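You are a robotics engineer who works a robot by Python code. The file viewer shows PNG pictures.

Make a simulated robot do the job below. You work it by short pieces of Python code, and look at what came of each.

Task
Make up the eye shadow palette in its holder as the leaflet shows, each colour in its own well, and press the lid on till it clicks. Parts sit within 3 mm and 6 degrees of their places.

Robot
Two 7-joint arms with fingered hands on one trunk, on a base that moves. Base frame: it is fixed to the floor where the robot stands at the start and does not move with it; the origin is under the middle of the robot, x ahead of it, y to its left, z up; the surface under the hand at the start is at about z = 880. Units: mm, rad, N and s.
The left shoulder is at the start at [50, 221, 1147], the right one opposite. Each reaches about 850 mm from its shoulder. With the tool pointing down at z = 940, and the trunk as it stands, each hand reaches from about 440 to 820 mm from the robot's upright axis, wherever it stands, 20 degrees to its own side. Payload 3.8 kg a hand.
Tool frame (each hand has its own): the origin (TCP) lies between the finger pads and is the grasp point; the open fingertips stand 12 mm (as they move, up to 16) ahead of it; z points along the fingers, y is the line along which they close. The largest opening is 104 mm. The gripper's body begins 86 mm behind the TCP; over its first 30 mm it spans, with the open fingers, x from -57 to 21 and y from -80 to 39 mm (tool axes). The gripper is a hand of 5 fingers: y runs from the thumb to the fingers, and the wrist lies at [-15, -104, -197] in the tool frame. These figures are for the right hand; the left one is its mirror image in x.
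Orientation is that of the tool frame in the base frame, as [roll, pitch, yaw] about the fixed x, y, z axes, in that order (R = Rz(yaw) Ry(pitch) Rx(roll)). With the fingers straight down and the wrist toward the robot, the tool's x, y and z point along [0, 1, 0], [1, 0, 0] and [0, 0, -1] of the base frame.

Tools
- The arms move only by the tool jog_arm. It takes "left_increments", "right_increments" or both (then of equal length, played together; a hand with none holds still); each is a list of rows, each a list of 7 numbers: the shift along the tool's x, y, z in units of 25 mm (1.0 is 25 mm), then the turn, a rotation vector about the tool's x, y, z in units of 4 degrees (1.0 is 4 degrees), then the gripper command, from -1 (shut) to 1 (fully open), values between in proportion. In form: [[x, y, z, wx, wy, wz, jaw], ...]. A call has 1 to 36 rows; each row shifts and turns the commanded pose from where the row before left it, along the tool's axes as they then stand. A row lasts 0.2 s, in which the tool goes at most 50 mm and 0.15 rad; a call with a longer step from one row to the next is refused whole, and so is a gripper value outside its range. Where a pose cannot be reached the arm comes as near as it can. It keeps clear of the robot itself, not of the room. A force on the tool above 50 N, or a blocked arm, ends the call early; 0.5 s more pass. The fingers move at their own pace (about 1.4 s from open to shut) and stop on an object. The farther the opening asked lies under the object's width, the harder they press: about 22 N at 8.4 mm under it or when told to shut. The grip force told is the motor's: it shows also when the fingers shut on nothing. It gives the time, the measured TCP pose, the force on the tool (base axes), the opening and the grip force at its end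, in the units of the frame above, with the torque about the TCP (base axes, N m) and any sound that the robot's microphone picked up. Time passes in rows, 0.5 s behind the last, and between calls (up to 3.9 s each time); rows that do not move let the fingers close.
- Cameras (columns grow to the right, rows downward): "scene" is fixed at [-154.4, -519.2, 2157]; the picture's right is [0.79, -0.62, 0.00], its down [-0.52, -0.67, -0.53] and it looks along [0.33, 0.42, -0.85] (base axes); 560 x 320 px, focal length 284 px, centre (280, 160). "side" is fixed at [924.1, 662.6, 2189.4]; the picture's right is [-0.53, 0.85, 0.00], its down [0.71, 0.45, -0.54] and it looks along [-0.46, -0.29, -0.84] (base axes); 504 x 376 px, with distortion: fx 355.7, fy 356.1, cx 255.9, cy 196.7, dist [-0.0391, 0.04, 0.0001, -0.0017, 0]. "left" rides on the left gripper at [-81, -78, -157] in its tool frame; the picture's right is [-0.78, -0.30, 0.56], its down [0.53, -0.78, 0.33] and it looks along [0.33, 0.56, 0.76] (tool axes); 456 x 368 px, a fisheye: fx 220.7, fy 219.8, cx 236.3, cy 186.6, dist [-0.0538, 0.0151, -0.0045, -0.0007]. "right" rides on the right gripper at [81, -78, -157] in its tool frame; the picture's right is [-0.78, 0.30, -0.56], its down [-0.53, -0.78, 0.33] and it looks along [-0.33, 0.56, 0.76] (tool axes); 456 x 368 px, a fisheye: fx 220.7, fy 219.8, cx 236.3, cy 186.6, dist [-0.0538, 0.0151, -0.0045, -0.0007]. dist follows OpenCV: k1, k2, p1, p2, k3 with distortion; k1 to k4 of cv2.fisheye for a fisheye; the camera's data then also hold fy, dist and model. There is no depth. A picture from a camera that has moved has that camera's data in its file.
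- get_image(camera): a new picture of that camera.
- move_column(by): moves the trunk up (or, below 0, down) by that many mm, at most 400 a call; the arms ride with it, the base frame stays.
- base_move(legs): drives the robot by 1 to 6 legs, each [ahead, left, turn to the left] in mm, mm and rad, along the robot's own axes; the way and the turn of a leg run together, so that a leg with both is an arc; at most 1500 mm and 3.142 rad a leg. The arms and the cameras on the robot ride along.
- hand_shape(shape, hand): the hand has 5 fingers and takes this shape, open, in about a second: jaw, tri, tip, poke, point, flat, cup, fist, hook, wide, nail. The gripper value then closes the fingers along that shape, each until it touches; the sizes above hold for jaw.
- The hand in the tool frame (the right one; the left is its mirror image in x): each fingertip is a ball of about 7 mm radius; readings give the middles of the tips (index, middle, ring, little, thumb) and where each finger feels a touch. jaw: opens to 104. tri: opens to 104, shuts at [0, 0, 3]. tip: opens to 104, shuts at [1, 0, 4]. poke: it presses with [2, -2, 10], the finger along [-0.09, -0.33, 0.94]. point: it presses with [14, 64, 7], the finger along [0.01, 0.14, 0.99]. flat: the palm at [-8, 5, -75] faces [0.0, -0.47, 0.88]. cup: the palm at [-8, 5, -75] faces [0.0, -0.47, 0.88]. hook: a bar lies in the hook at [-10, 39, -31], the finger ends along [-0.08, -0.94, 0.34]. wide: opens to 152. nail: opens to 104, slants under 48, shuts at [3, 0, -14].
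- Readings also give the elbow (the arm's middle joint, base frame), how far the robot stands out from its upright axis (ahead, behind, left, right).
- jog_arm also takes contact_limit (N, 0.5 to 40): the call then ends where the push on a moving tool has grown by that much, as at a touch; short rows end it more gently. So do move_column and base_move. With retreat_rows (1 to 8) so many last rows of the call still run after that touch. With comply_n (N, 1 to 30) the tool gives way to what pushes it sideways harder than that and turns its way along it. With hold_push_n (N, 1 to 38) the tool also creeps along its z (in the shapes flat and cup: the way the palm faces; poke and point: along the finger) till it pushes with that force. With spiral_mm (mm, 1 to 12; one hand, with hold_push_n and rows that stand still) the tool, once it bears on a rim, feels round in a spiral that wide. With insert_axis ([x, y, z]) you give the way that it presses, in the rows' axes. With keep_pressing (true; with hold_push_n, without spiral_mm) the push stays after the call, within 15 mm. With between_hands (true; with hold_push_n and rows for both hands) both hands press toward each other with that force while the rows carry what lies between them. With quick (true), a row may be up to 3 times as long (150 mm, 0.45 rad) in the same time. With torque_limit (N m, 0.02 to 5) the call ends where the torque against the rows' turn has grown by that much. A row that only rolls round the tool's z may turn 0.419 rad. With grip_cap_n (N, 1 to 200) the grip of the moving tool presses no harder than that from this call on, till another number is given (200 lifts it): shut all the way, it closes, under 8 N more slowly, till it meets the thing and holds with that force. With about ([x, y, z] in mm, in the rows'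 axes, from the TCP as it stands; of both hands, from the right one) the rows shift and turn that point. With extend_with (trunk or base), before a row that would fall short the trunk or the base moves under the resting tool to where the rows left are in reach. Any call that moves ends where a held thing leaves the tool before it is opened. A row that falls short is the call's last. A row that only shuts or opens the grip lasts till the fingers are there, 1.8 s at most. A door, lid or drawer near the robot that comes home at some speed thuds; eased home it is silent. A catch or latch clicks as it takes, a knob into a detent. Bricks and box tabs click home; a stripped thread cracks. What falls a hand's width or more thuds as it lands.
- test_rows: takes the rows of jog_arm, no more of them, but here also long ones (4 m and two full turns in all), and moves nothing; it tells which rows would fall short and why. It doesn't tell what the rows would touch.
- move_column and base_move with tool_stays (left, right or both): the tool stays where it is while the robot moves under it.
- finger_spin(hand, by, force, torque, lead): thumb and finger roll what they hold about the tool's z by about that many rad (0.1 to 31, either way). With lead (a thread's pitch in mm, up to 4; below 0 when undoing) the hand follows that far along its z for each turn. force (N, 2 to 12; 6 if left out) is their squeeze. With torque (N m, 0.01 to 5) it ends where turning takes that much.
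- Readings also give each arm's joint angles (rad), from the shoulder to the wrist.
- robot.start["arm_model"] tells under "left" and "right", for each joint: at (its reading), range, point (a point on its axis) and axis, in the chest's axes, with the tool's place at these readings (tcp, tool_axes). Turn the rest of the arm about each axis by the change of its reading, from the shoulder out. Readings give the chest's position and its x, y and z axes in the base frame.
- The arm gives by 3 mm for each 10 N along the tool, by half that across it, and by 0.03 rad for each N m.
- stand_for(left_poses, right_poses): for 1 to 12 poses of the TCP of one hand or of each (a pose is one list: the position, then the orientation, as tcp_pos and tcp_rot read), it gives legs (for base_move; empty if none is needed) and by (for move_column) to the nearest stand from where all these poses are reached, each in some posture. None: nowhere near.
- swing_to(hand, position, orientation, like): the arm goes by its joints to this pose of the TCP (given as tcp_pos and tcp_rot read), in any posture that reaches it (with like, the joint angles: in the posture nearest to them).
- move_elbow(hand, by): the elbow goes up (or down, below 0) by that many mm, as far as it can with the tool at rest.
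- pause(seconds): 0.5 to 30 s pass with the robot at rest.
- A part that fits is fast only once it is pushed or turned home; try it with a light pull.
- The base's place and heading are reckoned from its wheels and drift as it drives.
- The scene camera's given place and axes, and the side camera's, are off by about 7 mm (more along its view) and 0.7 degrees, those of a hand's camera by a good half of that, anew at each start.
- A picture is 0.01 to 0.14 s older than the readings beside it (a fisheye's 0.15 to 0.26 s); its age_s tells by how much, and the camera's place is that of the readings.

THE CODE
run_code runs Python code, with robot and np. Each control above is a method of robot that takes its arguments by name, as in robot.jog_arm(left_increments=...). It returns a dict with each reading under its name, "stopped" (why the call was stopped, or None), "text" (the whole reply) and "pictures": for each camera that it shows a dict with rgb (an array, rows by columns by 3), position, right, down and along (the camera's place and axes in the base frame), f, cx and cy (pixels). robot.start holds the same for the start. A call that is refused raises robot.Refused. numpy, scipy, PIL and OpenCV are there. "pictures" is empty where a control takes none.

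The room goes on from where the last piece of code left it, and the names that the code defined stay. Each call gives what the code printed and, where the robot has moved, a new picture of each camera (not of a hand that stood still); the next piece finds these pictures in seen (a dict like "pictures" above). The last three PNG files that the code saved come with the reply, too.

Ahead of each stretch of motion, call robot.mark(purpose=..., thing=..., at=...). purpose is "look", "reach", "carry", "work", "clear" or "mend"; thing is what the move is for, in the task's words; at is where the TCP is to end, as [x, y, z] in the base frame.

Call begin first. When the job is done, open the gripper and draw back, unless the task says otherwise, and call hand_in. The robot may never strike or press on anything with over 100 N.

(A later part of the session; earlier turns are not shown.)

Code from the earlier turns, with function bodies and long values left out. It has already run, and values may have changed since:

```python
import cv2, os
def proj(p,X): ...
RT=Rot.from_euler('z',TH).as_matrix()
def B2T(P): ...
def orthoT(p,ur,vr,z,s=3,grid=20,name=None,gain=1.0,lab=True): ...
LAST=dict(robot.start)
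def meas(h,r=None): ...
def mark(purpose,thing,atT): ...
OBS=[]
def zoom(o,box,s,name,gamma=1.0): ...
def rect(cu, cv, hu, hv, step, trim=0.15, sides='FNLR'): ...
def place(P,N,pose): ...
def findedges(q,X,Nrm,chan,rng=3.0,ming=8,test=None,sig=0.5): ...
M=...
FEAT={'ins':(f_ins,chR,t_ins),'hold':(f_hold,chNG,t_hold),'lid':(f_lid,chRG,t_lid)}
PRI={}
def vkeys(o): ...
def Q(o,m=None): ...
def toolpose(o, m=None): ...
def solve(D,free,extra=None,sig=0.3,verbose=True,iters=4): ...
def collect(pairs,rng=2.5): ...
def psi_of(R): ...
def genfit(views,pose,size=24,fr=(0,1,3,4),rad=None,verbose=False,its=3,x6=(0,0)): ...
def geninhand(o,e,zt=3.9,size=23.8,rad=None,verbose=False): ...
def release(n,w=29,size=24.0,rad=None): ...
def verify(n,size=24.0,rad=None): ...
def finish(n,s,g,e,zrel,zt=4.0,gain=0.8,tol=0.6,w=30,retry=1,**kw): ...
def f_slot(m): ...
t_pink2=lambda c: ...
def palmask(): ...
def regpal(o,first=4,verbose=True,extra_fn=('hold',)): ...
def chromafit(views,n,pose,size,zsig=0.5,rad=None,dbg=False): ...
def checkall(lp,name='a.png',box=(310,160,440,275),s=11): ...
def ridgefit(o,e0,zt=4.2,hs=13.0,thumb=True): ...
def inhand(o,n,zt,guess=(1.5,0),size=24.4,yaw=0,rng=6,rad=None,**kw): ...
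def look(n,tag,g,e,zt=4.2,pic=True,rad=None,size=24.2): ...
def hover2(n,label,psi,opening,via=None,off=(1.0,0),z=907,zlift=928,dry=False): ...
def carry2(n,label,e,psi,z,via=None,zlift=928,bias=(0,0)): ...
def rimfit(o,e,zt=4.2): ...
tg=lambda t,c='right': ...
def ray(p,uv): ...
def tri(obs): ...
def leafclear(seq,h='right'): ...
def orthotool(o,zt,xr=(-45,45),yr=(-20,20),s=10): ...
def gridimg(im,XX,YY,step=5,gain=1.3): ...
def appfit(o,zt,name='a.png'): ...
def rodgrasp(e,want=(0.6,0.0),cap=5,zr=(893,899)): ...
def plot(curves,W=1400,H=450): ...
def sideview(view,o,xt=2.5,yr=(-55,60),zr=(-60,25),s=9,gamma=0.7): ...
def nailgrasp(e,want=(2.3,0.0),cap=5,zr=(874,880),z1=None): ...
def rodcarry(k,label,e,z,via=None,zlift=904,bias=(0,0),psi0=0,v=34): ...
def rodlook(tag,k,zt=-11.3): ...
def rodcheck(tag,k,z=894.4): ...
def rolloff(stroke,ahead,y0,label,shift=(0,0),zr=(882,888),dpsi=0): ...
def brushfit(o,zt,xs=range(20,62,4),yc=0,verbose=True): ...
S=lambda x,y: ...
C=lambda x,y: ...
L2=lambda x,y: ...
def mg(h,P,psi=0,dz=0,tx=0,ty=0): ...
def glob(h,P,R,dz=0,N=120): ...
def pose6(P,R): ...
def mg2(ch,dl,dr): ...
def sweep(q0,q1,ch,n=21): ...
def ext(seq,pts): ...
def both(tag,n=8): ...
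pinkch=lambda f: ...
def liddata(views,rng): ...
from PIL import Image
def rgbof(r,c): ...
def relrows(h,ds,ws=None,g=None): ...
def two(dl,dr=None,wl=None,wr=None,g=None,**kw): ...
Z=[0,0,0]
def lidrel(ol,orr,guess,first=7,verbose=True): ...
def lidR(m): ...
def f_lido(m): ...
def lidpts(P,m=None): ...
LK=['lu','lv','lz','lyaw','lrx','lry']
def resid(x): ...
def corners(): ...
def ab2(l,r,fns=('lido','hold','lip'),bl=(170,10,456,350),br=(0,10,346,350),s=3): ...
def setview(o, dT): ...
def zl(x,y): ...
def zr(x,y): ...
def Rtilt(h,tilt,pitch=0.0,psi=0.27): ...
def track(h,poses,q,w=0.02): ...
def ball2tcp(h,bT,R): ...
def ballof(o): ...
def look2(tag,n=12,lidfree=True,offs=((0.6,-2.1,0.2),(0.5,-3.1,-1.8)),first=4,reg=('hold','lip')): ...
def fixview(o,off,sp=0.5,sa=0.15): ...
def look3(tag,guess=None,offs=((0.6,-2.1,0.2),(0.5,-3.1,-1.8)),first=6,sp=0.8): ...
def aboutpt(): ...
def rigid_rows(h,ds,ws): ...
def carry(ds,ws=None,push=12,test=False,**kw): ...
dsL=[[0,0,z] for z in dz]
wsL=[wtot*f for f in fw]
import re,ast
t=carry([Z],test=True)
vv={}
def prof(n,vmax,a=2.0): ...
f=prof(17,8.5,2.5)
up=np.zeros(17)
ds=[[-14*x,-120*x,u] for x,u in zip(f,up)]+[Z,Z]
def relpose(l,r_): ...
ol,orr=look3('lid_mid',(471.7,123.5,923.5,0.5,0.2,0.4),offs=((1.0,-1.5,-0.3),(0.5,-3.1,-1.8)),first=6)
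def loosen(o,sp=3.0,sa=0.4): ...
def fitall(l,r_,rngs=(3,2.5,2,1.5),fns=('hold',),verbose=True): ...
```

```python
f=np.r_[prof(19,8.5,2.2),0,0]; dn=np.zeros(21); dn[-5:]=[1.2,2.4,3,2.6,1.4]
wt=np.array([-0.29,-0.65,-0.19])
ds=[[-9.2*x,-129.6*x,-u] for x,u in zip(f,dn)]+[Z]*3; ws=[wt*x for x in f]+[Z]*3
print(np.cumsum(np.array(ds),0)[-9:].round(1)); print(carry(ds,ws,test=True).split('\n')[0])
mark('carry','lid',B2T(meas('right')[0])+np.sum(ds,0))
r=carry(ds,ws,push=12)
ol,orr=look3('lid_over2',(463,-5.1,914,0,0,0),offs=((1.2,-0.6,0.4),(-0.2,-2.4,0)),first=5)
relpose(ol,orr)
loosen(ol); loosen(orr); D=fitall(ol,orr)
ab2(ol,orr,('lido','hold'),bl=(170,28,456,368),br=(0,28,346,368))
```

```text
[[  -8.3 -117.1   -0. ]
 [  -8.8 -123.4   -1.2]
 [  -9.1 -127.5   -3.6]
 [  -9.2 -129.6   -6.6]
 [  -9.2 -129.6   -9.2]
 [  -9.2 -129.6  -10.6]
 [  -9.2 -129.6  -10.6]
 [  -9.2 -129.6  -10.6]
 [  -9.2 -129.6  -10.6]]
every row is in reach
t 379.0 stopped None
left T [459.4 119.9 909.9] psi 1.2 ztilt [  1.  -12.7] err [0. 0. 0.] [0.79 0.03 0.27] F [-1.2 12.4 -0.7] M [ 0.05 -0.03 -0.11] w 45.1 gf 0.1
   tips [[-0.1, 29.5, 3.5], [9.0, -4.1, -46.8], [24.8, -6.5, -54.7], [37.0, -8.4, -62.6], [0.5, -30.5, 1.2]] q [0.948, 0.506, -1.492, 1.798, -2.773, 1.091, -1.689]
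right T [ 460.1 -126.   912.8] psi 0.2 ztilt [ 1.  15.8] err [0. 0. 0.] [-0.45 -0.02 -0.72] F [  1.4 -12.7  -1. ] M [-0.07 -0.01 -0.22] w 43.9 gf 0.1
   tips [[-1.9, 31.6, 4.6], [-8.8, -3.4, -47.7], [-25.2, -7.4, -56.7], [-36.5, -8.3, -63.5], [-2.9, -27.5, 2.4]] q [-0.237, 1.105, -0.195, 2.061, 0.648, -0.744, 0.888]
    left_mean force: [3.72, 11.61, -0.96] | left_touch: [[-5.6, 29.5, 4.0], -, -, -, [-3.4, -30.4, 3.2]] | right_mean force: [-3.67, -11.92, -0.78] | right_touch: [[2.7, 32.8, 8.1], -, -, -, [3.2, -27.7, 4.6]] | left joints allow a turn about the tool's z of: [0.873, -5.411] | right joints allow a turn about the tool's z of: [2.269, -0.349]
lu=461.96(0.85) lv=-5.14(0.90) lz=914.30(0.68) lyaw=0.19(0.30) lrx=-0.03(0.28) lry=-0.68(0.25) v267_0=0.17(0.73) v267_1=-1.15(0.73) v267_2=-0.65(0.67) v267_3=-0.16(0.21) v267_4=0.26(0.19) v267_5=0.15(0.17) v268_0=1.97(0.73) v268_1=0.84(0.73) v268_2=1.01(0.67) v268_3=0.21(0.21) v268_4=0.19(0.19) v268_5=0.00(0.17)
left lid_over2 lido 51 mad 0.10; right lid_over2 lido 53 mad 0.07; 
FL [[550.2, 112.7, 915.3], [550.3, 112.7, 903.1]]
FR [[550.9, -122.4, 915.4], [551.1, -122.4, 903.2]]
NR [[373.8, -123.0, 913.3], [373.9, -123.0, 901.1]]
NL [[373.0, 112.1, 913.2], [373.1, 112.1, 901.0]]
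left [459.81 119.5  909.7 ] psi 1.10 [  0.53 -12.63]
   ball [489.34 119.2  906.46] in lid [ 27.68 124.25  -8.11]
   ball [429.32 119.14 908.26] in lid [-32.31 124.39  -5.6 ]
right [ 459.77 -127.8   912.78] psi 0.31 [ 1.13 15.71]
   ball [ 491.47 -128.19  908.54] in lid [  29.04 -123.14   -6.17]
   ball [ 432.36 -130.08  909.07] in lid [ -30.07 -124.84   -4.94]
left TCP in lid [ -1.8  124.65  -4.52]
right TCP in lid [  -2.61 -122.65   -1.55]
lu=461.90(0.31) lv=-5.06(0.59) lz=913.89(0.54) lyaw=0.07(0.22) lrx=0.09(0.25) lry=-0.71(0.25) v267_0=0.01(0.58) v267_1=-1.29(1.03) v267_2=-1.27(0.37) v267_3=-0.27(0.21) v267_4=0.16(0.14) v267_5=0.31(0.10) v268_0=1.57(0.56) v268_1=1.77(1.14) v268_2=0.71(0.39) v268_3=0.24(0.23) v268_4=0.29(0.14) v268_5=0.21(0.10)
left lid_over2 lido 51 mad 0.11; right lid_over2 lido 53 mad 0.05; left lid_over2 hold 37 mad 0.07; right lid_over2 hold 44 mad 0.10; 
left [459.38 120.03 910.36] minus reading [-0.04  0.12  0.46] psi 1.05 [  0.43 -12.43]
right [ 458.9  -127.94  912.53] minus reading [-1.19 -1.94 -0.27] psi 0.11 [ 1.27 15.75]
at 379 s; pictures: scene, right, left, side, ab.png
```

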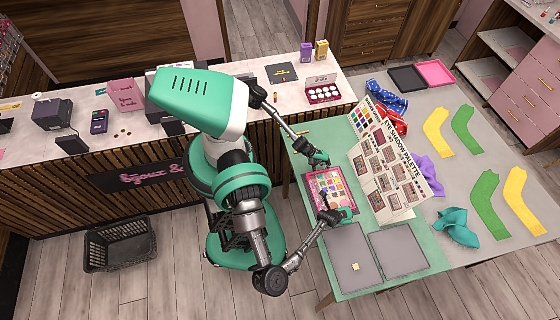

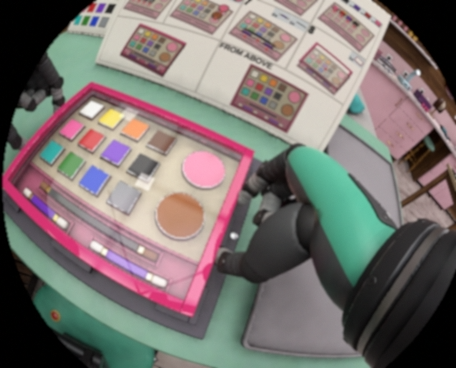

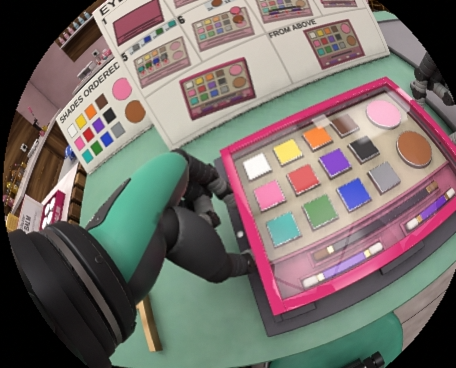

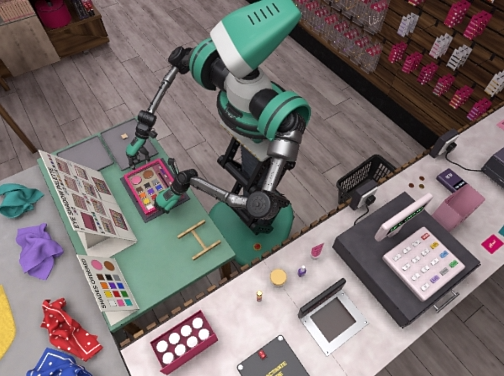

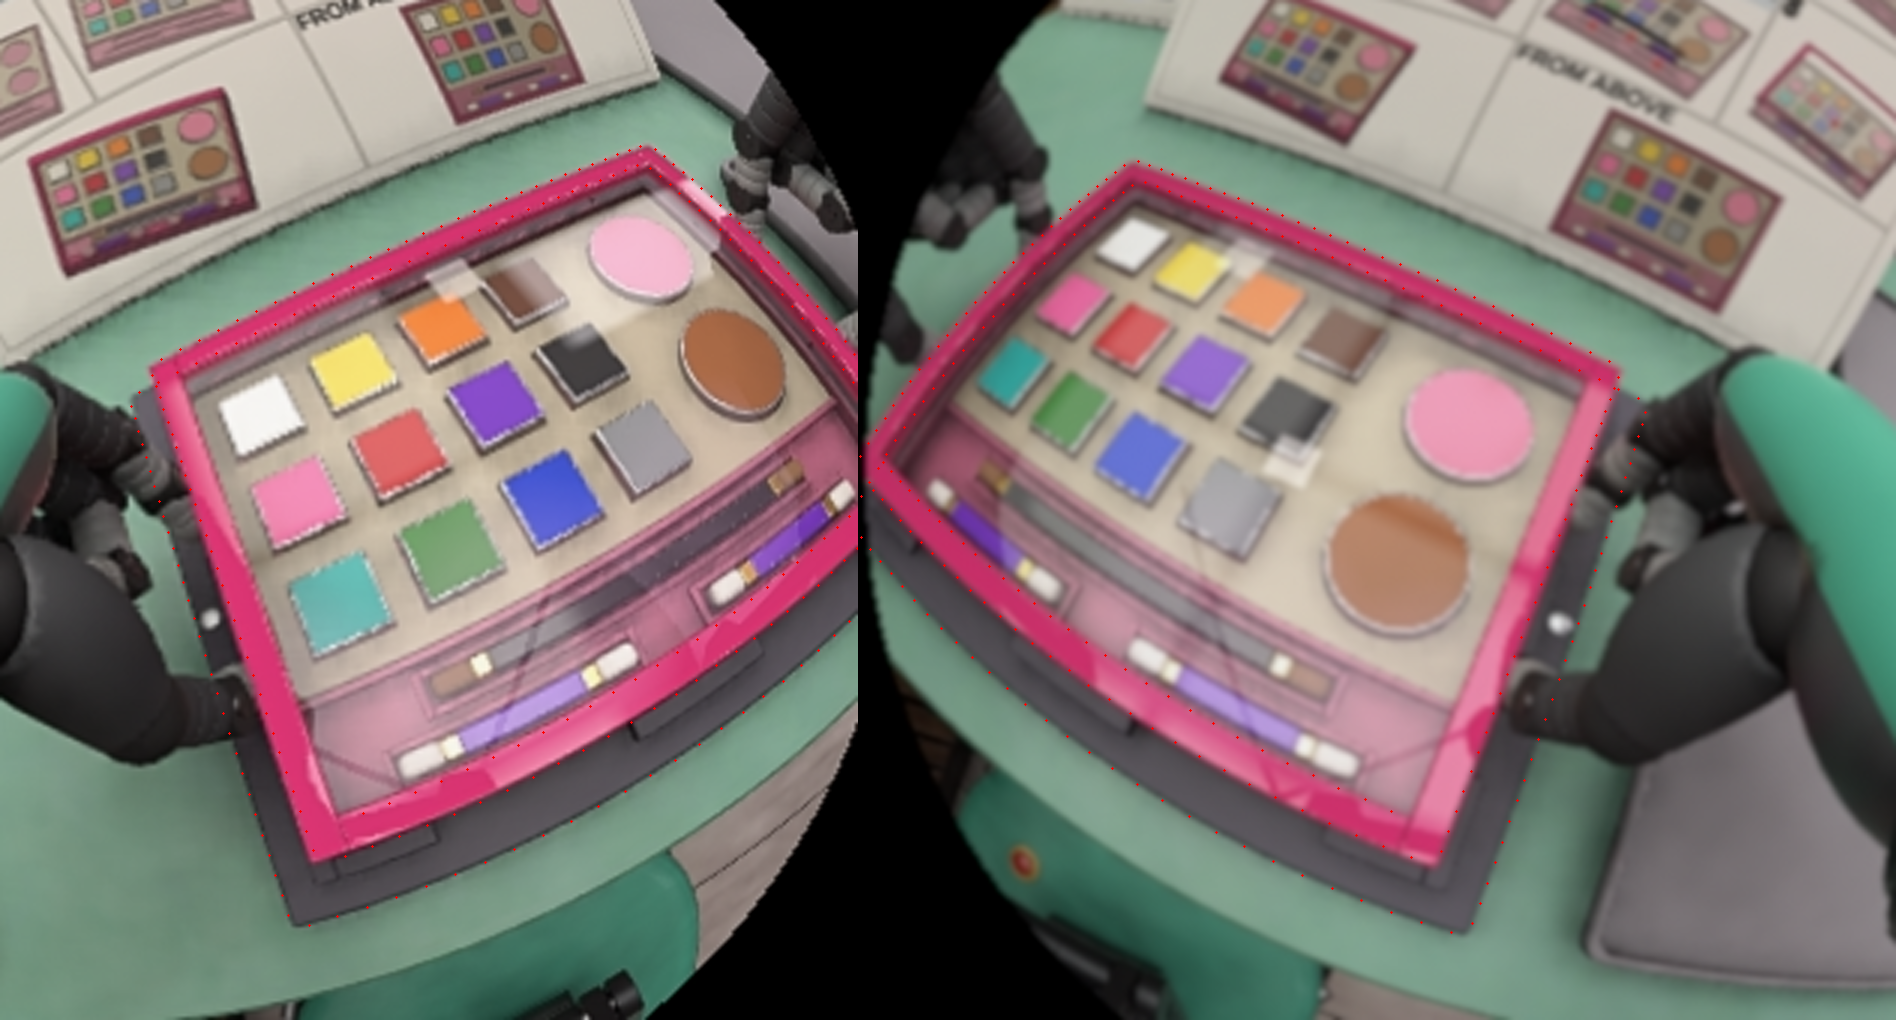

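```python
def edgeinfo(o,rng=2):
    X,N=f_lido(M); E,n,ok=findedges(Q(o),X,N,pinkch,rng,ming=6,test=lambda ci,co:(ci[:,0]-ci[:,1]>70)&((ci[:,0]-ci[:,1])-(co[:,0]-co[:,1])>45))
    e=np.sum((E-proj(Q(o),X))*n,1)
    return E,n,ok,e
for o in (ol,orr):
    E,n,ok,e=edgeinfo(o)
    print(o['cam'],[(s,int(ok[i*30:i*30+30].sum()),round(float(np.median(e[i*30:i*30+30][ok[i*30:i*30+30]])),2) if ok[i*30:i*30+30].any() else None) for i,s in enumerate(['F','L','R','Nb','Ni'])])
# direct picture comparison with the halfway pictures (lid fixed to the hands?)
prev=[o for o in OBS if o.get('tag')=='lid_mid'][:2]
def crop(o,b,s=8): return cv2.resize(o['rgb'][b[1]:b[3],b[0]:b[2]],None,fx=s,fy=s,interpolation=cv2.INTER_CUBIC)
rows=[]
for a_,b_,boxes in ((prev[0],ol,[(210,135,250,175),(365,65,405,105),(260,285,300,325)]),(prev[1],orr,[(72,72,112,112),(228,135,268,175),(168,285,208,325)])):
    rows.append(np.hstack([np.hstack([crop(a_,b,7),crop(b_,b,7)]) for b in boxes]))
Image.fromarray(np.vstack(rows)).save('cmp.png')
A=orthoT(Q(ol),(345,420),(40,145),901.5,s=9,grid=10,name='ol.png'); B=orthoT(Q(orr),(345,420),(-155,-50),901.5,s=9,grid=10,name='or.png')
```

```text
left [('F', 30, 0.01), ('L', 30, 0.79), ('R', 17, 0.07), ('Nb', 24, -1.39), ('Ni', 24, 1.04)]
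right [('F', 30, -0.0), ('L', 25, -0.01), ('R', 30, 0.09), ('Nb', 28, -0.65), ('Ni', 29, 0.62)]
at 379 s; pictures: cmp.png, ol.png, or.png
```

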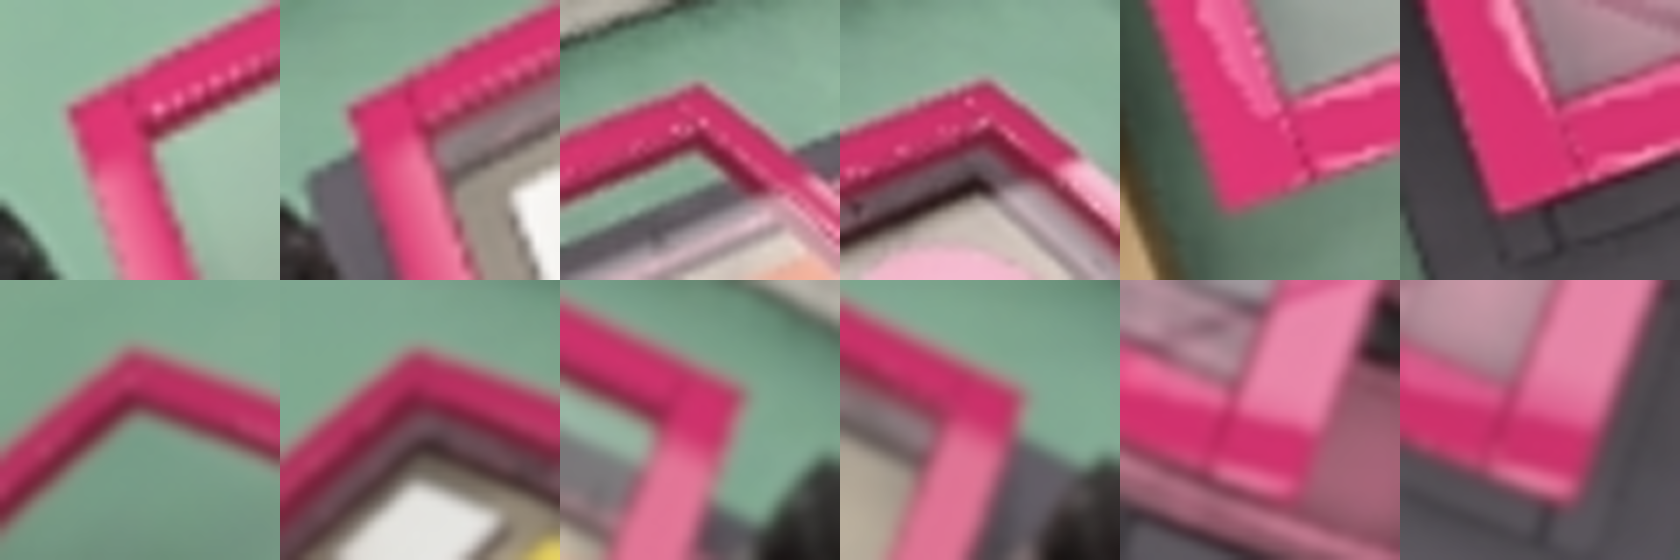

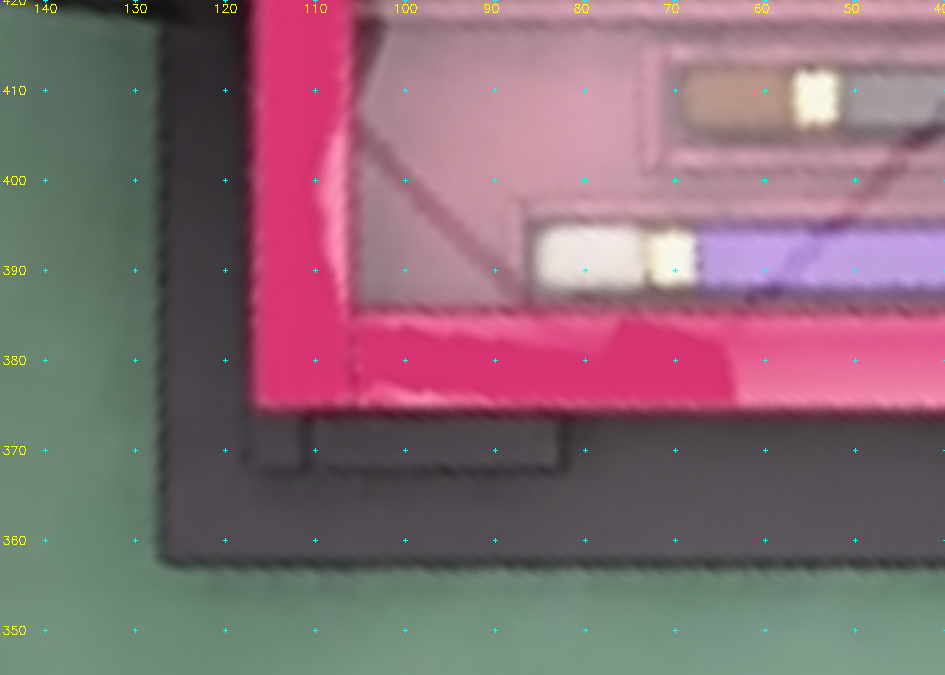

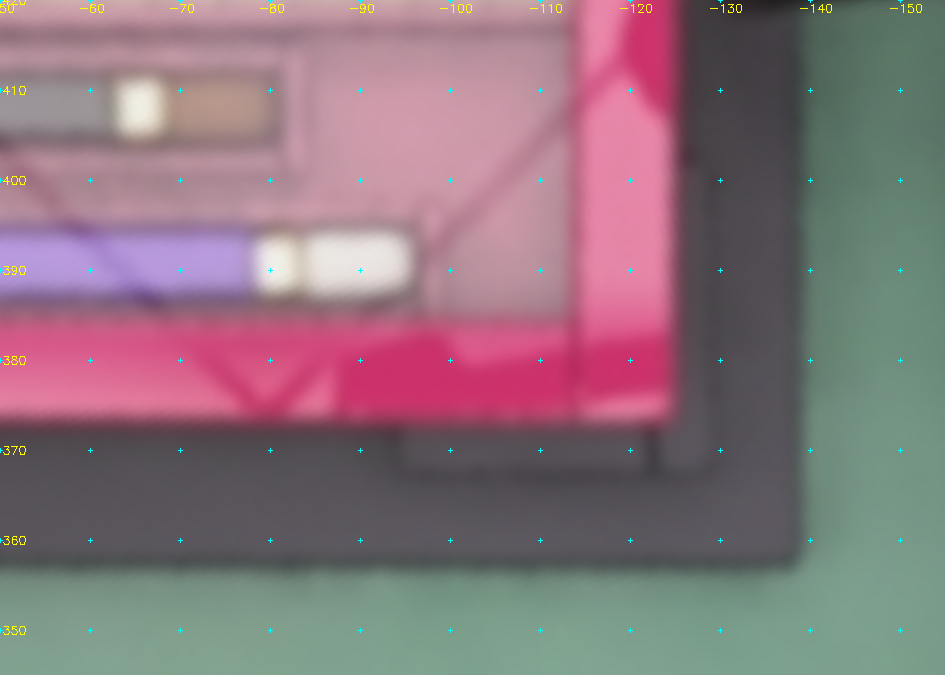

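```python
def f_lid2(m):
    pose=[m['lu'],m['lv'],m['lz'],m['lyaw'],m['lrx'],m['lry']]
    P,N=rect(0,0,m['lW']/2,m['lL']/2,30,sides='FLRN'); return place(P,N,pose)
tst=lambda ci,co:(ci[:,0]-ci[:,1]>70)&((ci[:,0]-ci[:,1])-(co[:,0]-co[:,1])>45)
FEAT['lid2']=(f_lid2,pinkch,tst)
def liddata2(views,rng):
    D=[]
    for x in views:
        X,N=f_lid2(M); E,n,ok=findedges(Q(x),X,N,pinkch,rng,ming=6,test=tst); D.append((x,'lid2',E,n,ok))
    return D
def fit2(l,r_,free=(),rngs=(3,2.5,2,1.5),fns=('hold',)):
    for it,rng in enumerate(rngs):
        D=liddata2([l,r_],max(rng,2))+collect([(o,fn) for o in (l,r_) for fn in fns],rng); solve(D,LK+list(free)+vkeys(l)+vkeys(r_),verbose=it==len(rngs)-1,sig=0.3,iters=3)
    for o,fn,E,n,ok in D:
        e=np.sum((E-proj(Q(o),FEAT[fn][0](M)[0]))*n,1); names='FLRN' if fn=='lid2' else 'FNLR'
        print(o['cam'],fn,[(s,int(ok[i*30:i*30+30].sum()),round(float(np.median(e[i*30:i*30+30][ok[i*30:i*30+30]])),2)) for i,s in enumerate(names) if ok[i*30:i*30+30].any()])
    for o in (l,r_):
        p,R=toolpose(o); print(o['cam'],B2T(p),'minus reading',B2T(p-o['tcp'][0]),'psi %.2f'%psi_of(R),np.degrees((RT.T@R)[:2,2]))
    relpose(l,r_)
sv={k:M[k] for k in ('lW','lL')}
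for k in ('lW','lL'): PRI[k]=(M[k],2.0)
fit2(ol,orr)
fit2(ol,orr,free=('lW','lL'))
corners()
now={k:M[k] for k in LK+['lW','lL']}
M.update(lu=472.18,lv=124.5,lz=924.64,lyaw=0.19,lrx=0.29,lry=0.65)
fit2(prev[0],prev[1],free=('lW','lL'))
M.update(now)
```

```text
lu=463.50(0.15) lv=-4.70(0.21) lz=914.46(0.35) lyaw=-0.19(0.06) lrx=-0.08(0.17) lry=0.36(0.18) v267_0=0.43(0.62) v267_1=-1.61(0.72) v267_2=-1.79(0.35) v267_3=-0.25(0.16) v267_4=0.07(0.15) v267_5=0.37(0.11) v268_0=2.04(0.58) v268_1=-0.68(0.79) v268_2=0.51(0.35) v268_3=-0.25(0.16) v268_4=0.17(0.14) v268_5=0.15(0.11)
left lid_over2 lid2 100 mad 0.13; right lid_over2 lid2 112 mad 0.19; left lid_over2 hold 38 mad 0.09; right lid_over2 hold 45 mad 0.14; 
left lid2 [('F', 30, -0.04), ('L', 30, 0.08), ('R', 18, -0.07), ('N', 22, -0.08)]
right lid2 [('F', 30, -0.07), ('L', 26, 0.1), ('R', 30, 0.1), ('N', 26, -0.03)]
left hold [('F', 1, 0.58), ('N', 22, 0.03), ('L', 15, -0.11)]
right hold [('F', 1, 0.36), ('N', 25, -0.03), ('R', 19, -0.01)]
left [459.39 119.72 910.93] minus reading [-0.02 -0.19  1.03] psi 1.04 [  0.48 -12.33]
right [ 459.29 -127.63  913.38] minus reading [-0.81 -1.63  0.58] psi 0.06 [ 0.8  15.67]
left TCP in lid [ -4.5  124.41  -3.38]
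right TCP in lid [  -3.78 -122.93   -1.27]
lu=463.00(0.21) lv=-4.52(0.19) lz=912.69(0.76) lyaw=-0.21(0.06) lrx=-0.18(0.16) lry=-0.56(0.24) lW=176.92(0.45) lL=236.61(0.43)
left lid_over2 lid2 100 mad 0.11; right lid_over2 lid2 112 mad 0.12; left lid_over2 hold 38 mad 0.09; right lid_over2 hold 44 mad 0.10; 
left lid2 [('F', 30, 0.03), ('L', 30, 0.0), ('R', 17, -0.1), ('N', 23, -0.07)]
right lid2 [('F', 30, -0.02), ('L', 26, 0.09), ('R', 30, 0.03), ('N', 26, 0.04)]
left hold [('F', 1, 0.05), ('N', 22, 0.04), ('L', 15, -0.02)]
right hold [('F', 1, 0.01), ('N', 25, -0.03), ('R', 18, 0.02)]
left [459.08 120.35 909.64] minus reading [-0.34  0.44 -0.26] psi 1.04 [  0.73 -12.47]
right [ 458.93 -128.01  912.25] minus reading [-1.17 -2.01 -0.55] psi 0.06 [ 1.13 15.69]
left TCP in lid [ -4.42 124.87  -2.62]
right TCP in lid [  -3.61 -123.5    -0.78]
FL [[551.9, 113.4, 913.2], [552.0, 113.4, 900.9]]
FR [[551.0, -123.2, 913.9], [551.1, -123.2, 901.7]]
NR [[374.1, -122.5, 912.2], [374.2, -122.5, 900.0]]
NL [[375.0, 114.1, 911.5], [375.1, 114.1, 899.2]]
lu=472.08(0.56) lv=124.65(0.62) lz=924.50(1.11) lyaw=0.18(0.08) lrx=0.31(0.14) lry=0.25(0.22) lW=176.11(1.14) lL=235.51(1.50)
left lid_mid lid2 104 mad 0.15; right lid_mid lid2 105 mad 0.13; left lid_mid hold 28 mad 0.07; right lid_mid hold 82 mad 0.07; 
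left lid2 [('F', 30, 0.03), ('L', 30, -0.0), ('R', 21, -0.1), ('N', 23, 0.01)]
right lid2 [('F', 30, -0.03), ('L', 25, 0.06), ('R', 28, -0.01), ('N', 22, 0.02)]
left hold [('F', 19, -0.02), ('N', 9, 0.03)]
right hold [('F', 14, 0.03), ('N', 27, -0.02), ('L', 27, -0.0), ('R', 14, 0.01)]
left [467.86 249.58 921.19] minus reading [ 1.24 -0.19 -0.01] psi 1.01 [  0.05 -12.61]
right [469.2    1.77 922.3 ] minus reading [-0.1  -2.53 -0.  ] psi 0.20 [ 0.34 15.99]
left TCP in lid [ -3.82 124.92  -3.99]
right TCP in lid [  -3.26 -122.88   -1.56]
at 379 s; pictures: none, as the robot has not moved
```

```python
dn=[1.5,1.8,1.7,1.2,1.0,1.0,0.8]; f=[0.4,0.4,0.2,0,0,0,0]
ds=[[-0.2*x,-0.5*x,-u] for x,u in zip(f,dn)]+[Z]*3; ws=[[0.1*x,0,0.2*x] for x in f]+[Z]*3
mark('carry','lid',B2T(meas('right')[0])+np.sum(ds,0))
try:
    r=carry(ds,ws,push=12,contact_limit=3.5)
except robot.Refused as e:
    print('refused',e)
    ds=ds[:5]+[Z]*3; ws=ws[:5]+[Z]*3
    r=carry(ds,ws,push=12)
M.update(lW=176.5,lL=236.0)
def look4(tag,guess,offs=((-0.2,0.1,0.3),(-1.0,-1.8,0.0))):
    l,r_=both(tag,14); fixview(l,offs[0],2.0,0.35); fixview(r_,offs[1],2.0,0.35)
    M.update(zip(LK,guess)); fit2(l,r_,rngs=(4,3,2.5,2,1.5)); corners(); return l,r_
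z0=B2T(meas('right')[0])[2]+1.2
ol,orr=look4('lid_low',(463,-5.1,z0,0,0,0))
ab2(ol,orr,('lid2','hold'),bl=(170,28,456,368),br=(0,28,346,368))
```

```text
t 380.7 stopped stopped in row 6 (left hand): the force on the tool changed by as much as was asked; the commanded pose now lies on the row's line, as far along as the tool got
left T [458.2 122.9 903.7] psi 0.9 ztilt [  1.  -12.4] err [0. 0. 0.] [ 1.07 -0.08 -0.04] F [-1.7  5.9 -1. ] M [-0.01 -0.   -0.2 ] w 45.1 gf 0.0
   tips [[0.1, 29.0, 3.0], [9.0, -4.1, -46.8], [24.8, -6.5, -54.7], [37.0, -8.4, -62.6], [-1.3, -30.2, 2.7]] q [0.942, 0.51, -1.499, 1.791, -2.786, 1.075, -1.689]
right T [ 459.9 -128.   908.6] psi 0.1 ztilt [ 1.3 15.6] err [0. 0. 0.] [-0.67 -0.35 -0.87] F [ 1.4 -4.  -0.2] M [-0.03 -0.03 -0.04] w 43.9 gf 0.5
   tips [[-0.6, 29.9, 3.5], [-8.8, -3.4, -47.7], [-25.2, -7.4, -56.7], [-36.5, -8.3, -63.5], [-2.6, -29.0, 3.4]] q [-0.243, 1.093, -0.199, 2.051, 0.625, -0.731, 0.89]
    left_touch: [-, -, -, -, [-7.8, -29.9, 3.5]] | right_touch: [[4.2, 31.4, 5.1], -, -, -, [3.9, -28.7, 3.9]] | left joints allow a turn about the tool's z of: [0.873, -5.411] | right joints allow a turn about the tool's z of: [1.571, -0.349] | stopped in row 6 (left hand): the force on the tool changed by as much as was asked; the commanded pose now lies on the row's line, as far along as the tool got
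lu=462.15(0.12) lv=-5.34(0.17) lz=908.90(0.33) lyaw=-0.06(0.06) lrx=-0.08(0.15) lry=-1.68(0.17) v269_0=0.57(0.51) v269_1=-0.93(0.67) v269_2=-2.58(0.29) v269_3=-0.03(0.15) v269_4=0.16(0.13) v269_5=0.09(0.09) v270_0=-0.07(0.48) v270_1=2.03(0.70) v270_2=-0.05(0.30) v270_3=0.03(0.15) v270_4=0.12(0.12) v270_5=0.35(0.09)
left lid_low lid2 98 mad 0.11; right lid_low lid2 111 mad 0.13; left lid_low hold 35 mad 0.06; right lid_low hold 43 mad 0.14; 
left lid2 [('F', 30, 0.06), ('L', 30, 0.01), ('R', 16, -0.05), ('N', 22, -0.01)]
right lid2 [('F', 30, 0.0), ('L', 25, 0.03), ('R', 30, 0.06), ('N', 26, -0.01)]
left hold [('F', 1, 0.1), ('N', 22, 0.02), ('L', 12, -0.02)]
right hold [('F', 1, 0.08), ('N', 24, -0.02), ('R', 18, -0.03)]
left [458.47 121.88 905.34] minus reading [ 0.27 -1.    1.64] psi 0.83 [  0.75 -12.46]
right [ 458.87 -129.86  907.5 ] minus reading [-1.01 -1.9  -1.1 ] psi -0.29 [ 1.53 15.46]
left TCP in lid [ -3.92 127.22  -3.27]
right TCP in lid [  -3.18 -124.52   -1.48]
FL [[550.5, 112.6, 911.3], [550.9, 112.5, 899.1]]
FR [[550.2, -123.4, 911.6], [550.6, -123.5, 899.4]]
NR [[373.8, -123.2, 906.5], [374.2, -123.3, 894.2]]
NL [[374.1, 112.8, 906.2], [374.4, 112.7, 893.9]]
at 381 s; pictures: scene, right, left, side, ab.png
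```

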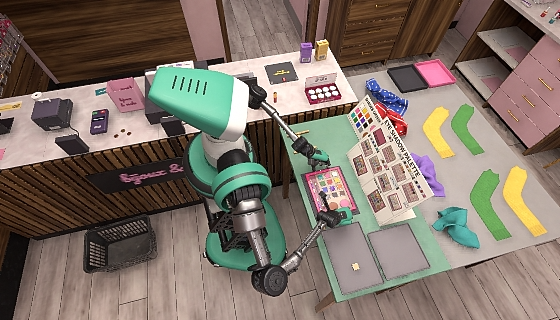

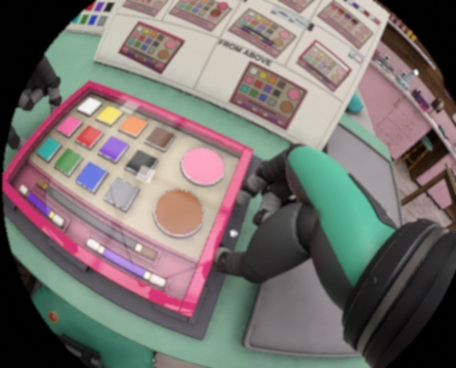

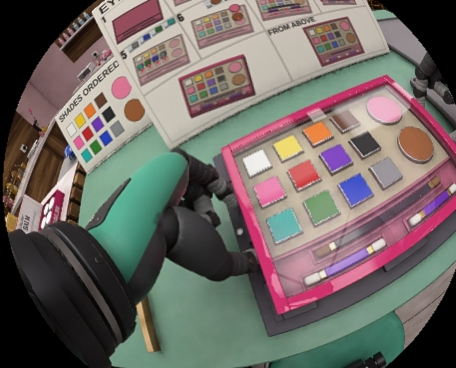

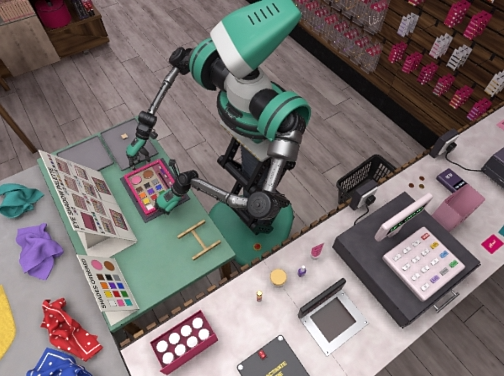

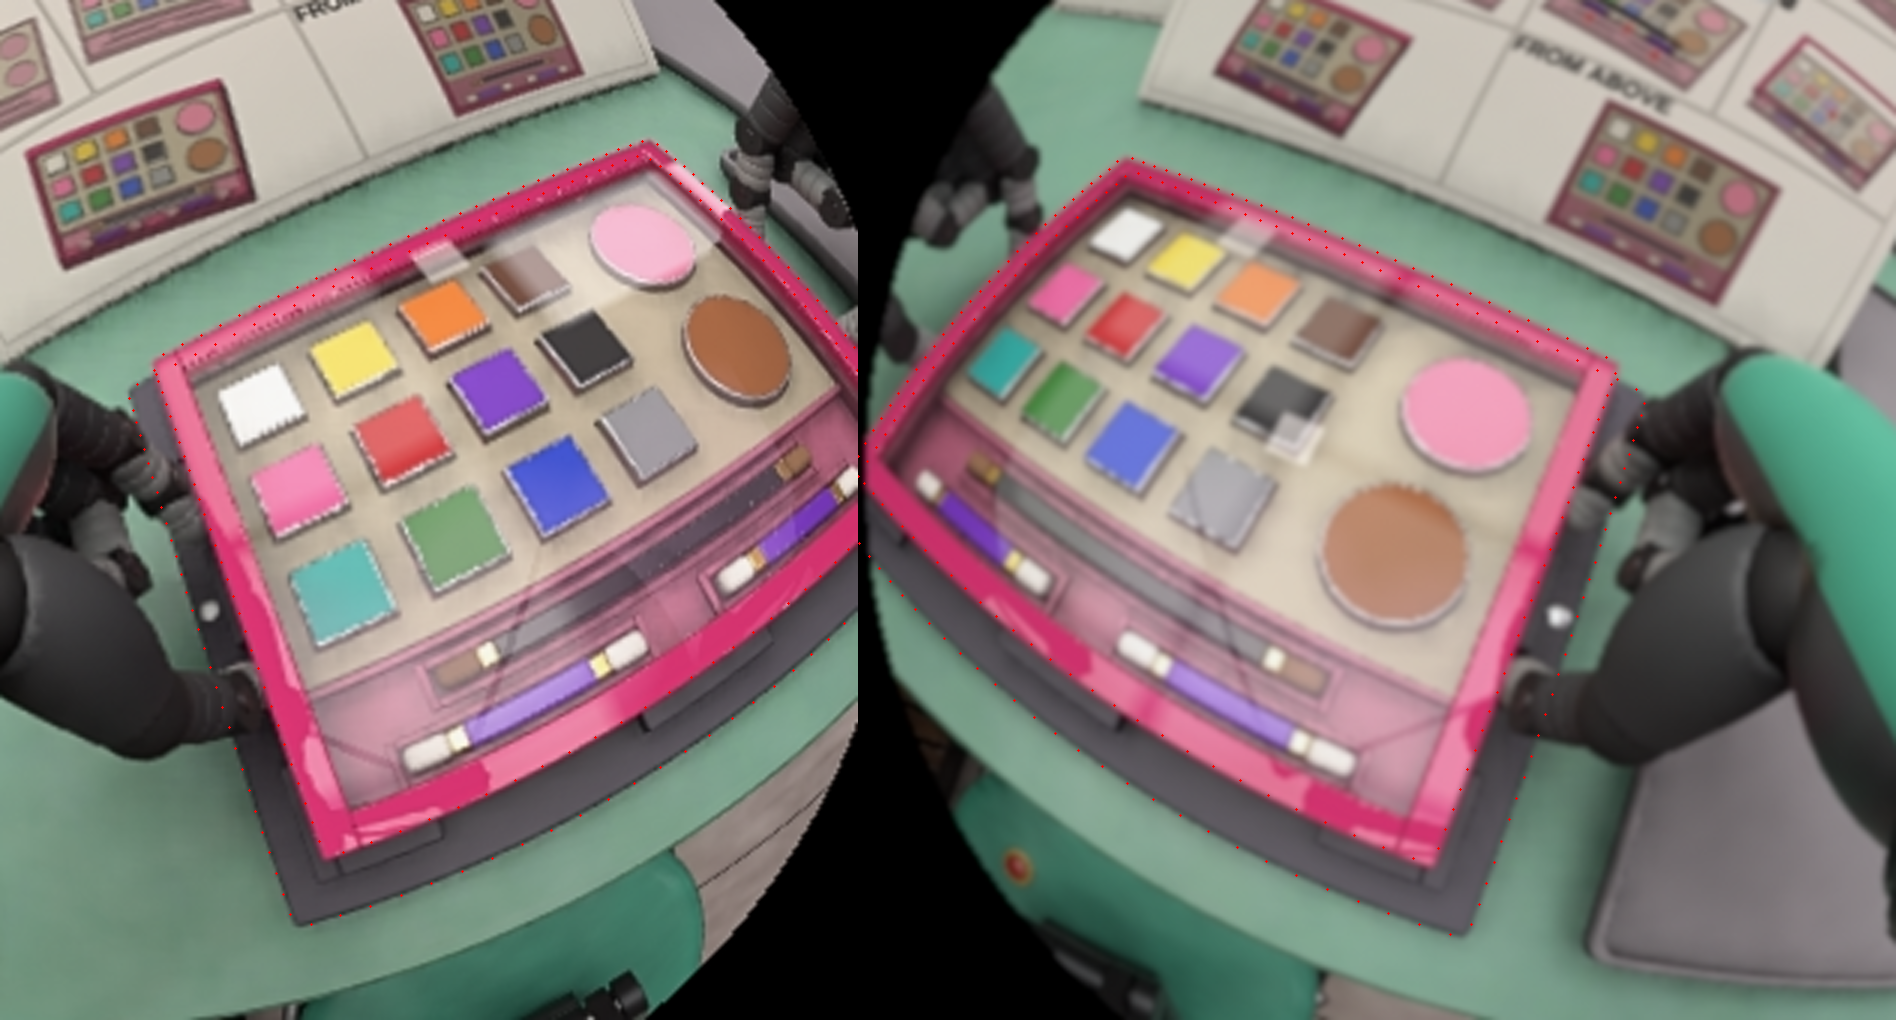

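```python
ol5,or5=both('lid_low2',20)
for a_,b_ in ((ol5,ol),(or5,orr)):
    for k1,k2 in zip(vkeys(a_),vkeys(b_)): M[k1]=M[k2]
zoom(ol5,(200,60,456,200),6,'zl.png',gamma=0.8); zoom(or5,(0,70,270,200),6,'zr.png',gamma=0.8)
print(LAST['text'])
```

```text
time: 380.7
left_tcp_pos: [468.7, -73.3, 903.7]
left_tcp_rot: [3.127, 0.218, 1.166]
left_ft_force: [0.8, 6.1, -1.0]
left_moment: [-0.01, 0.0, -0.2]
left_gripper_width: 45.1
left_grip_force: 0.0
left_shape: tip
left_fingertips: [[0.1, 29.0, 3.0], [9.0, -4.1, -46.8], [24.8, -6.5, -54.7], [37.0, -8.4, -62.6], [-1.3, -30.2, 2.7]]
left_touch: [-, -, -, -, [-7.8, -29.9, 3.5]]
left_joint angles: [0.942, 0.51, -1.499, 1.791, -2.786, 1.075, -1.689]
left_elbow: [375.5, 348.0, 1146.9]
right_tcp_pos: [368.6, -303.3, 908.6]
right_tcp_rot: [3.116, -0.275, 1.162]
right_ft_force: [-0.3, -4.2, -0.2]
right_moment: [-0.04, -0.01, -0.04]
right_gripper_width: 43.9
right_grip_force: 0.5
right_shape: tip
right_fingertips: [[-0.6, 29.9, 3.5], [-8.8, -3.4, -47.7], [-25.2, -7.4, -56.7], [-36.5, -8.3, -63.5], [-2.6, -29.0, 3.4]]
right_touch: [[4.2, 31.4, 5.1], -, -, -, [3.9, -28.7, 3.9]]
right_joint angles: [-0.243, 1.093, -0.199, 2.051, 0.625, -0.731, 0.89]
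right_elbow: [-75.7, -370.9, 1162.5]
left joints allow a turn about the tool's z of: [0.873, -5.411]
right joints allow a turn about the tool's z of: [1.571, -0.349]
trunk travel left (down, up): [-378.0, 79.0]
robot x, y, heading: [54.0, 89.4, -0.29]
stands out: [494.0, 361.0, 400.0, 556.0]
chest position: [32.5, 96.0, 1307.3]
chest axes: [[0.9575, -0.288, -0.018], [0.2881, 0.9576, -0.0002], [0.0173, -0.0051, 0.9998]]
stopped in row 6 (left hand): the force on the tool changed by as much as was asked; the commanded pose now lies on the row's line, as far along as the tool got
at 381 s; pictures: zl.png, zr.png
```

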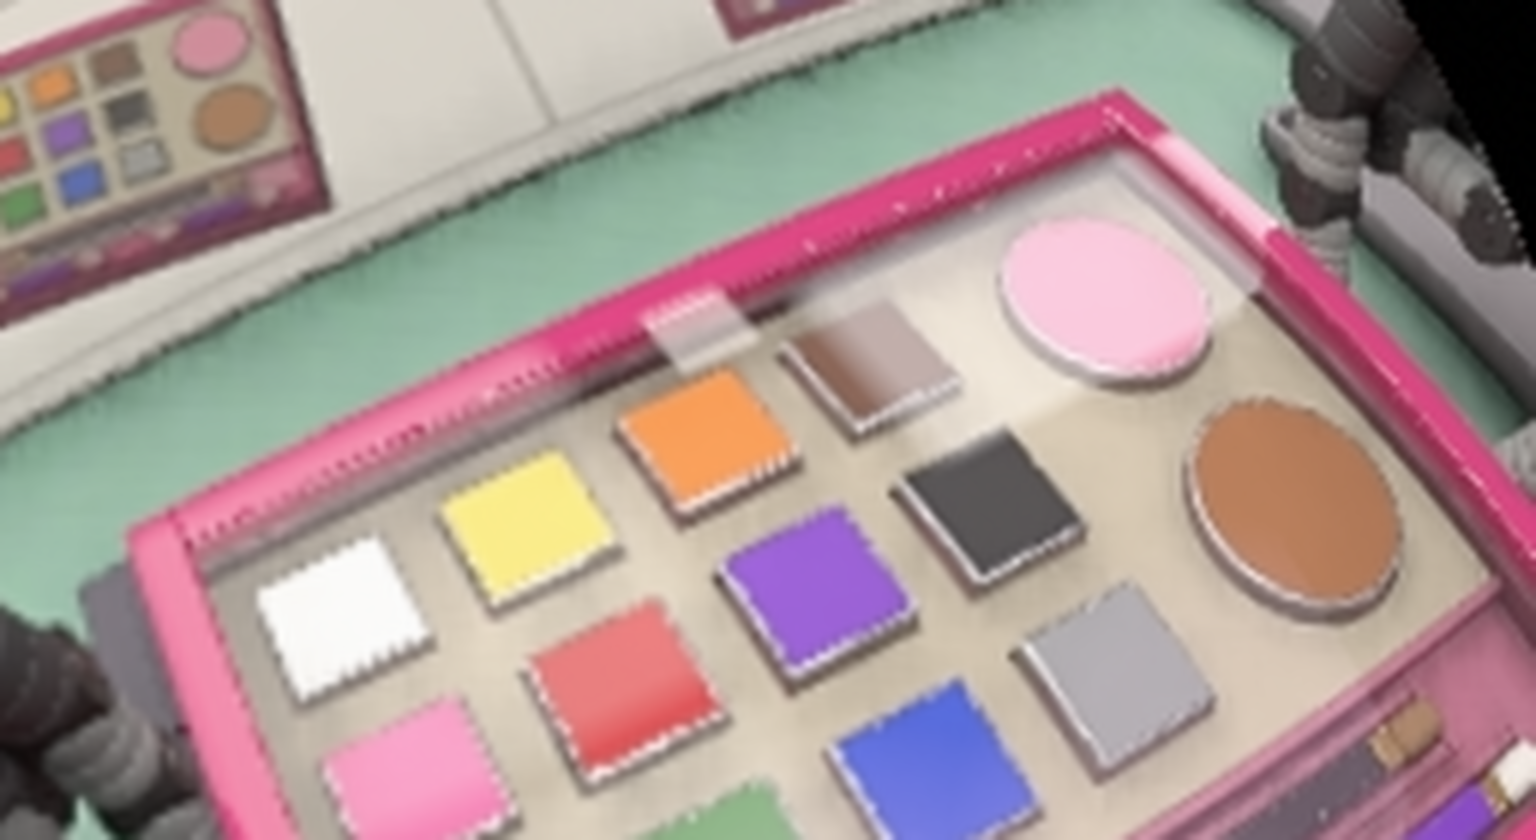

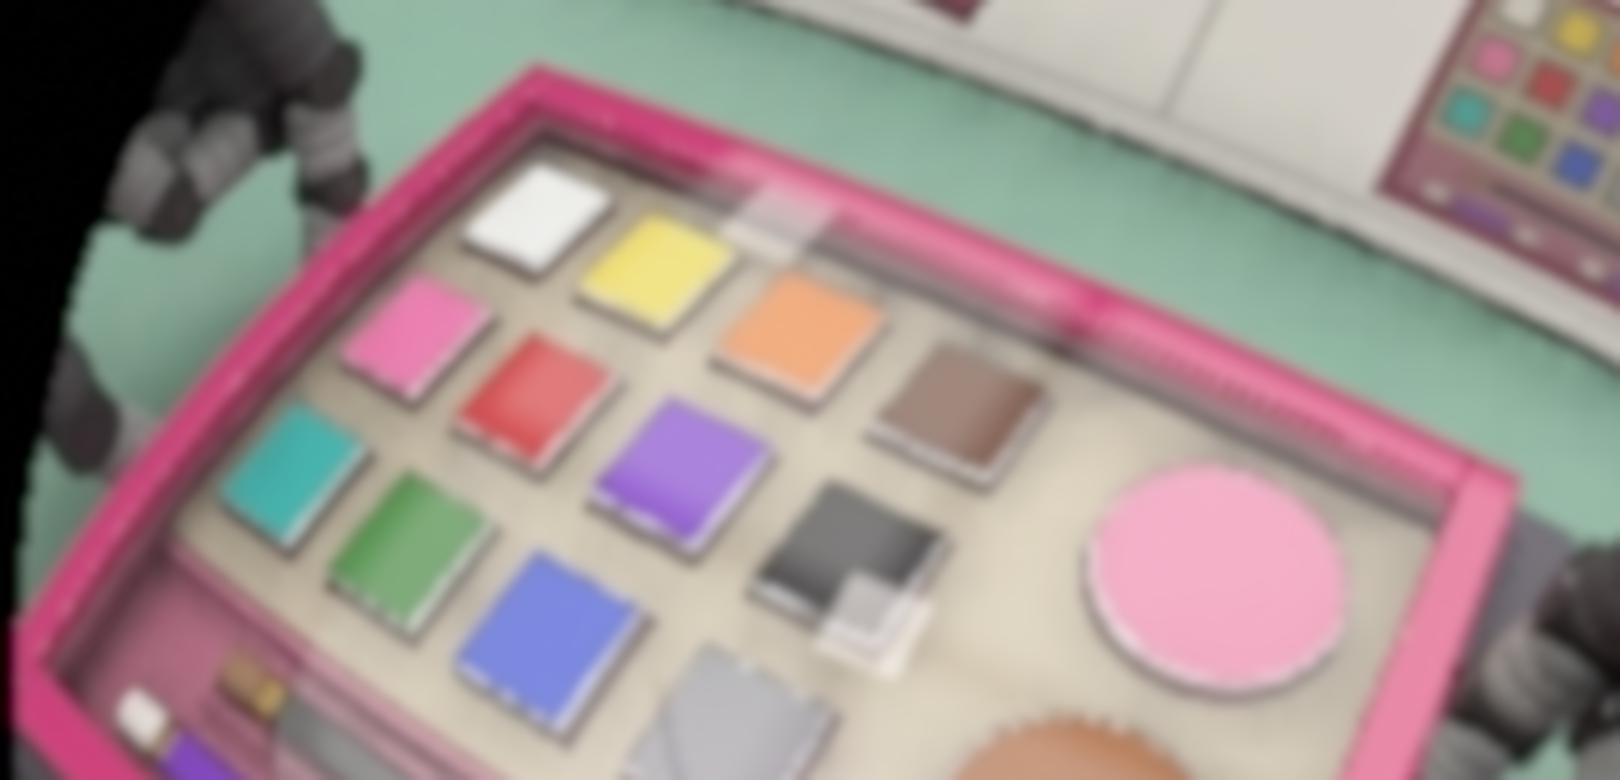

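```python
ds=[Z,Z,[0.4,0.1,0],[0.4,0.1,-0.5],[0,0,-1],[0,0,-1],Z,Z,Z,Z]; ws=[Z,Z,[0,0.4,0],[0,0.4,0]]+[Z]*6
mark('carry','lid',B2T(meas('right')[0])+np.sum(ds,0)+[0,2,0])
r=carry(ds,ws,push=11)
print([l for l in r['text'].split('\n') if 'sound' in l or 'click' in l])
ol,orr=look4('lid_low3',(463,-5.1,906.5,0,0,-0.5))
ab2(ol,orr,('lid2','hold'),bl=(170,28,456,368),br=(0,28,346,368))
```

```text
t 383.0 stopped None
left T [459.7 119.4 900.7] psi 0.9 ztilt [  0.2 -12.2] err [0. 0. 0.] [ 1.23 -0.03 -0.02] F [-2.6 11.4  1.7] M [ 0.02  0.08 -0.14] w 43.6 gf 0.0
   tips [[-0.4, 29.3, 3.4], [9.0, -4.1, -46.8], [24.8, -6.5, -54.7], [37.0, -8.4, -62.6], [1.4, -29.3, 3.1]] q [0.948, 0.492, -1.499, 1.768, -2.763, 1.077, -1.702]
right T [ 460.9 -125.2  905.9] psi 0.1 ztilt [ 0.4 15.1] err [0. 0. 0.] [-1.15 -0.22 -0.83] F [  1.8 -11.5   0.2] M [-0.06  0.03 -0.13] w 43.6 gf 0.1
   tips [[-1.9, 31.0, 3.7], [-8.8, -3.4, -47.7], [-25.2, -7.4, -56.7], [-36.5, -8.3, -63.5], [-2.5, -28.3, 3.8]] q [-0.204, 1.08, -0.227, 2.037, 0.639, -0.759, 0.873]
    left_mean force: [2.29, 10.8, 1.49] | left_touch: [[-5.4, 29.1, 5.1], -, -, -, [-4.3, -30.1, 4.0]] | right_mean force: [-3.57, -9.86, 0.55] | right_touch: [[2.4, 30.9, 7.3], -, -, -, [2.8, -28.2, 3.8]] | left joints allow a turn about the tool's z of: [0.873, -2.793] | right joints allow a turn about the tool's z of: [2.443, -0.349]
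[]
lu=463.87(0.12) lv=-5.00(0.17) lz=906.23(0.31) lyaw=-0.15(0.06) lrx=-0.04(0.15) lry=-0.27(0.16) v273_0=-1.24(0.50) v273_1=-0.71(0.66) v273_2=-2.26(0.28) v273_3=0.03(0.14) v273_4=0.20(0.13) v273_5=0.21(0.09) v274_0=0.97(0.48) v274_1=1.87(0.68) v274_2=0.57(0.30) v274_3=-0.06(0.14) v274_4=0.11(0.12) v274_5=0.27(0.09)
left lid_low3 lid2 100 mad 0.13; right lid_low3 lid2 111 mad 0.13; left lid_low3 hold 34 mad 0.08; right lid_low3 hold 43 mad 0.14; 
left lid2 [('F', 30, 0.05), ('L', 30, -0.01), ('R', 18, -0.08), ('N', 22, -0.02)]
right lid2 [('F', 30, -0.01), ('L', 25, 0.03), ('R', 30, 0.06), ('N', 26, 0.01)]
left hold [('F', 1, 0.14), ('N', 22, 0.01), ('L', 11, 0.0)]
right hold [('F', 1, 0.14), ('N', 24, -0.0), ('R', 18, -0.01)]
left [460.4  119.53 902.34] minus reading [0.65 0.13 1.64] psi 0.74 [ -0.04 -12.18]
right [ 460.53 -128.17  904.78] minus reading [-0.32 -2.95 -1.12] psi -0.18 [ 0.46 15.09]
left TCP in lid [ -3.82 124.53  -3.78]
right TCP in lid [  -3.02 -123.18   -1.52]
FL [[552.4, 112.8, 906.6], [552.5, 112.8, 894.3]]
FR [[551.8, -123.2, 906.7], [551.9, -123.2, 894.5]]
NR [[375.3, -122.8, 905.9], [375.4, -122.8, 893.7]]
NL [[375.9, 113.2, 905.7], [376.0, 113.2, 893.5]]
at 383 s; pictures: scene, left, side, ab.png
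```

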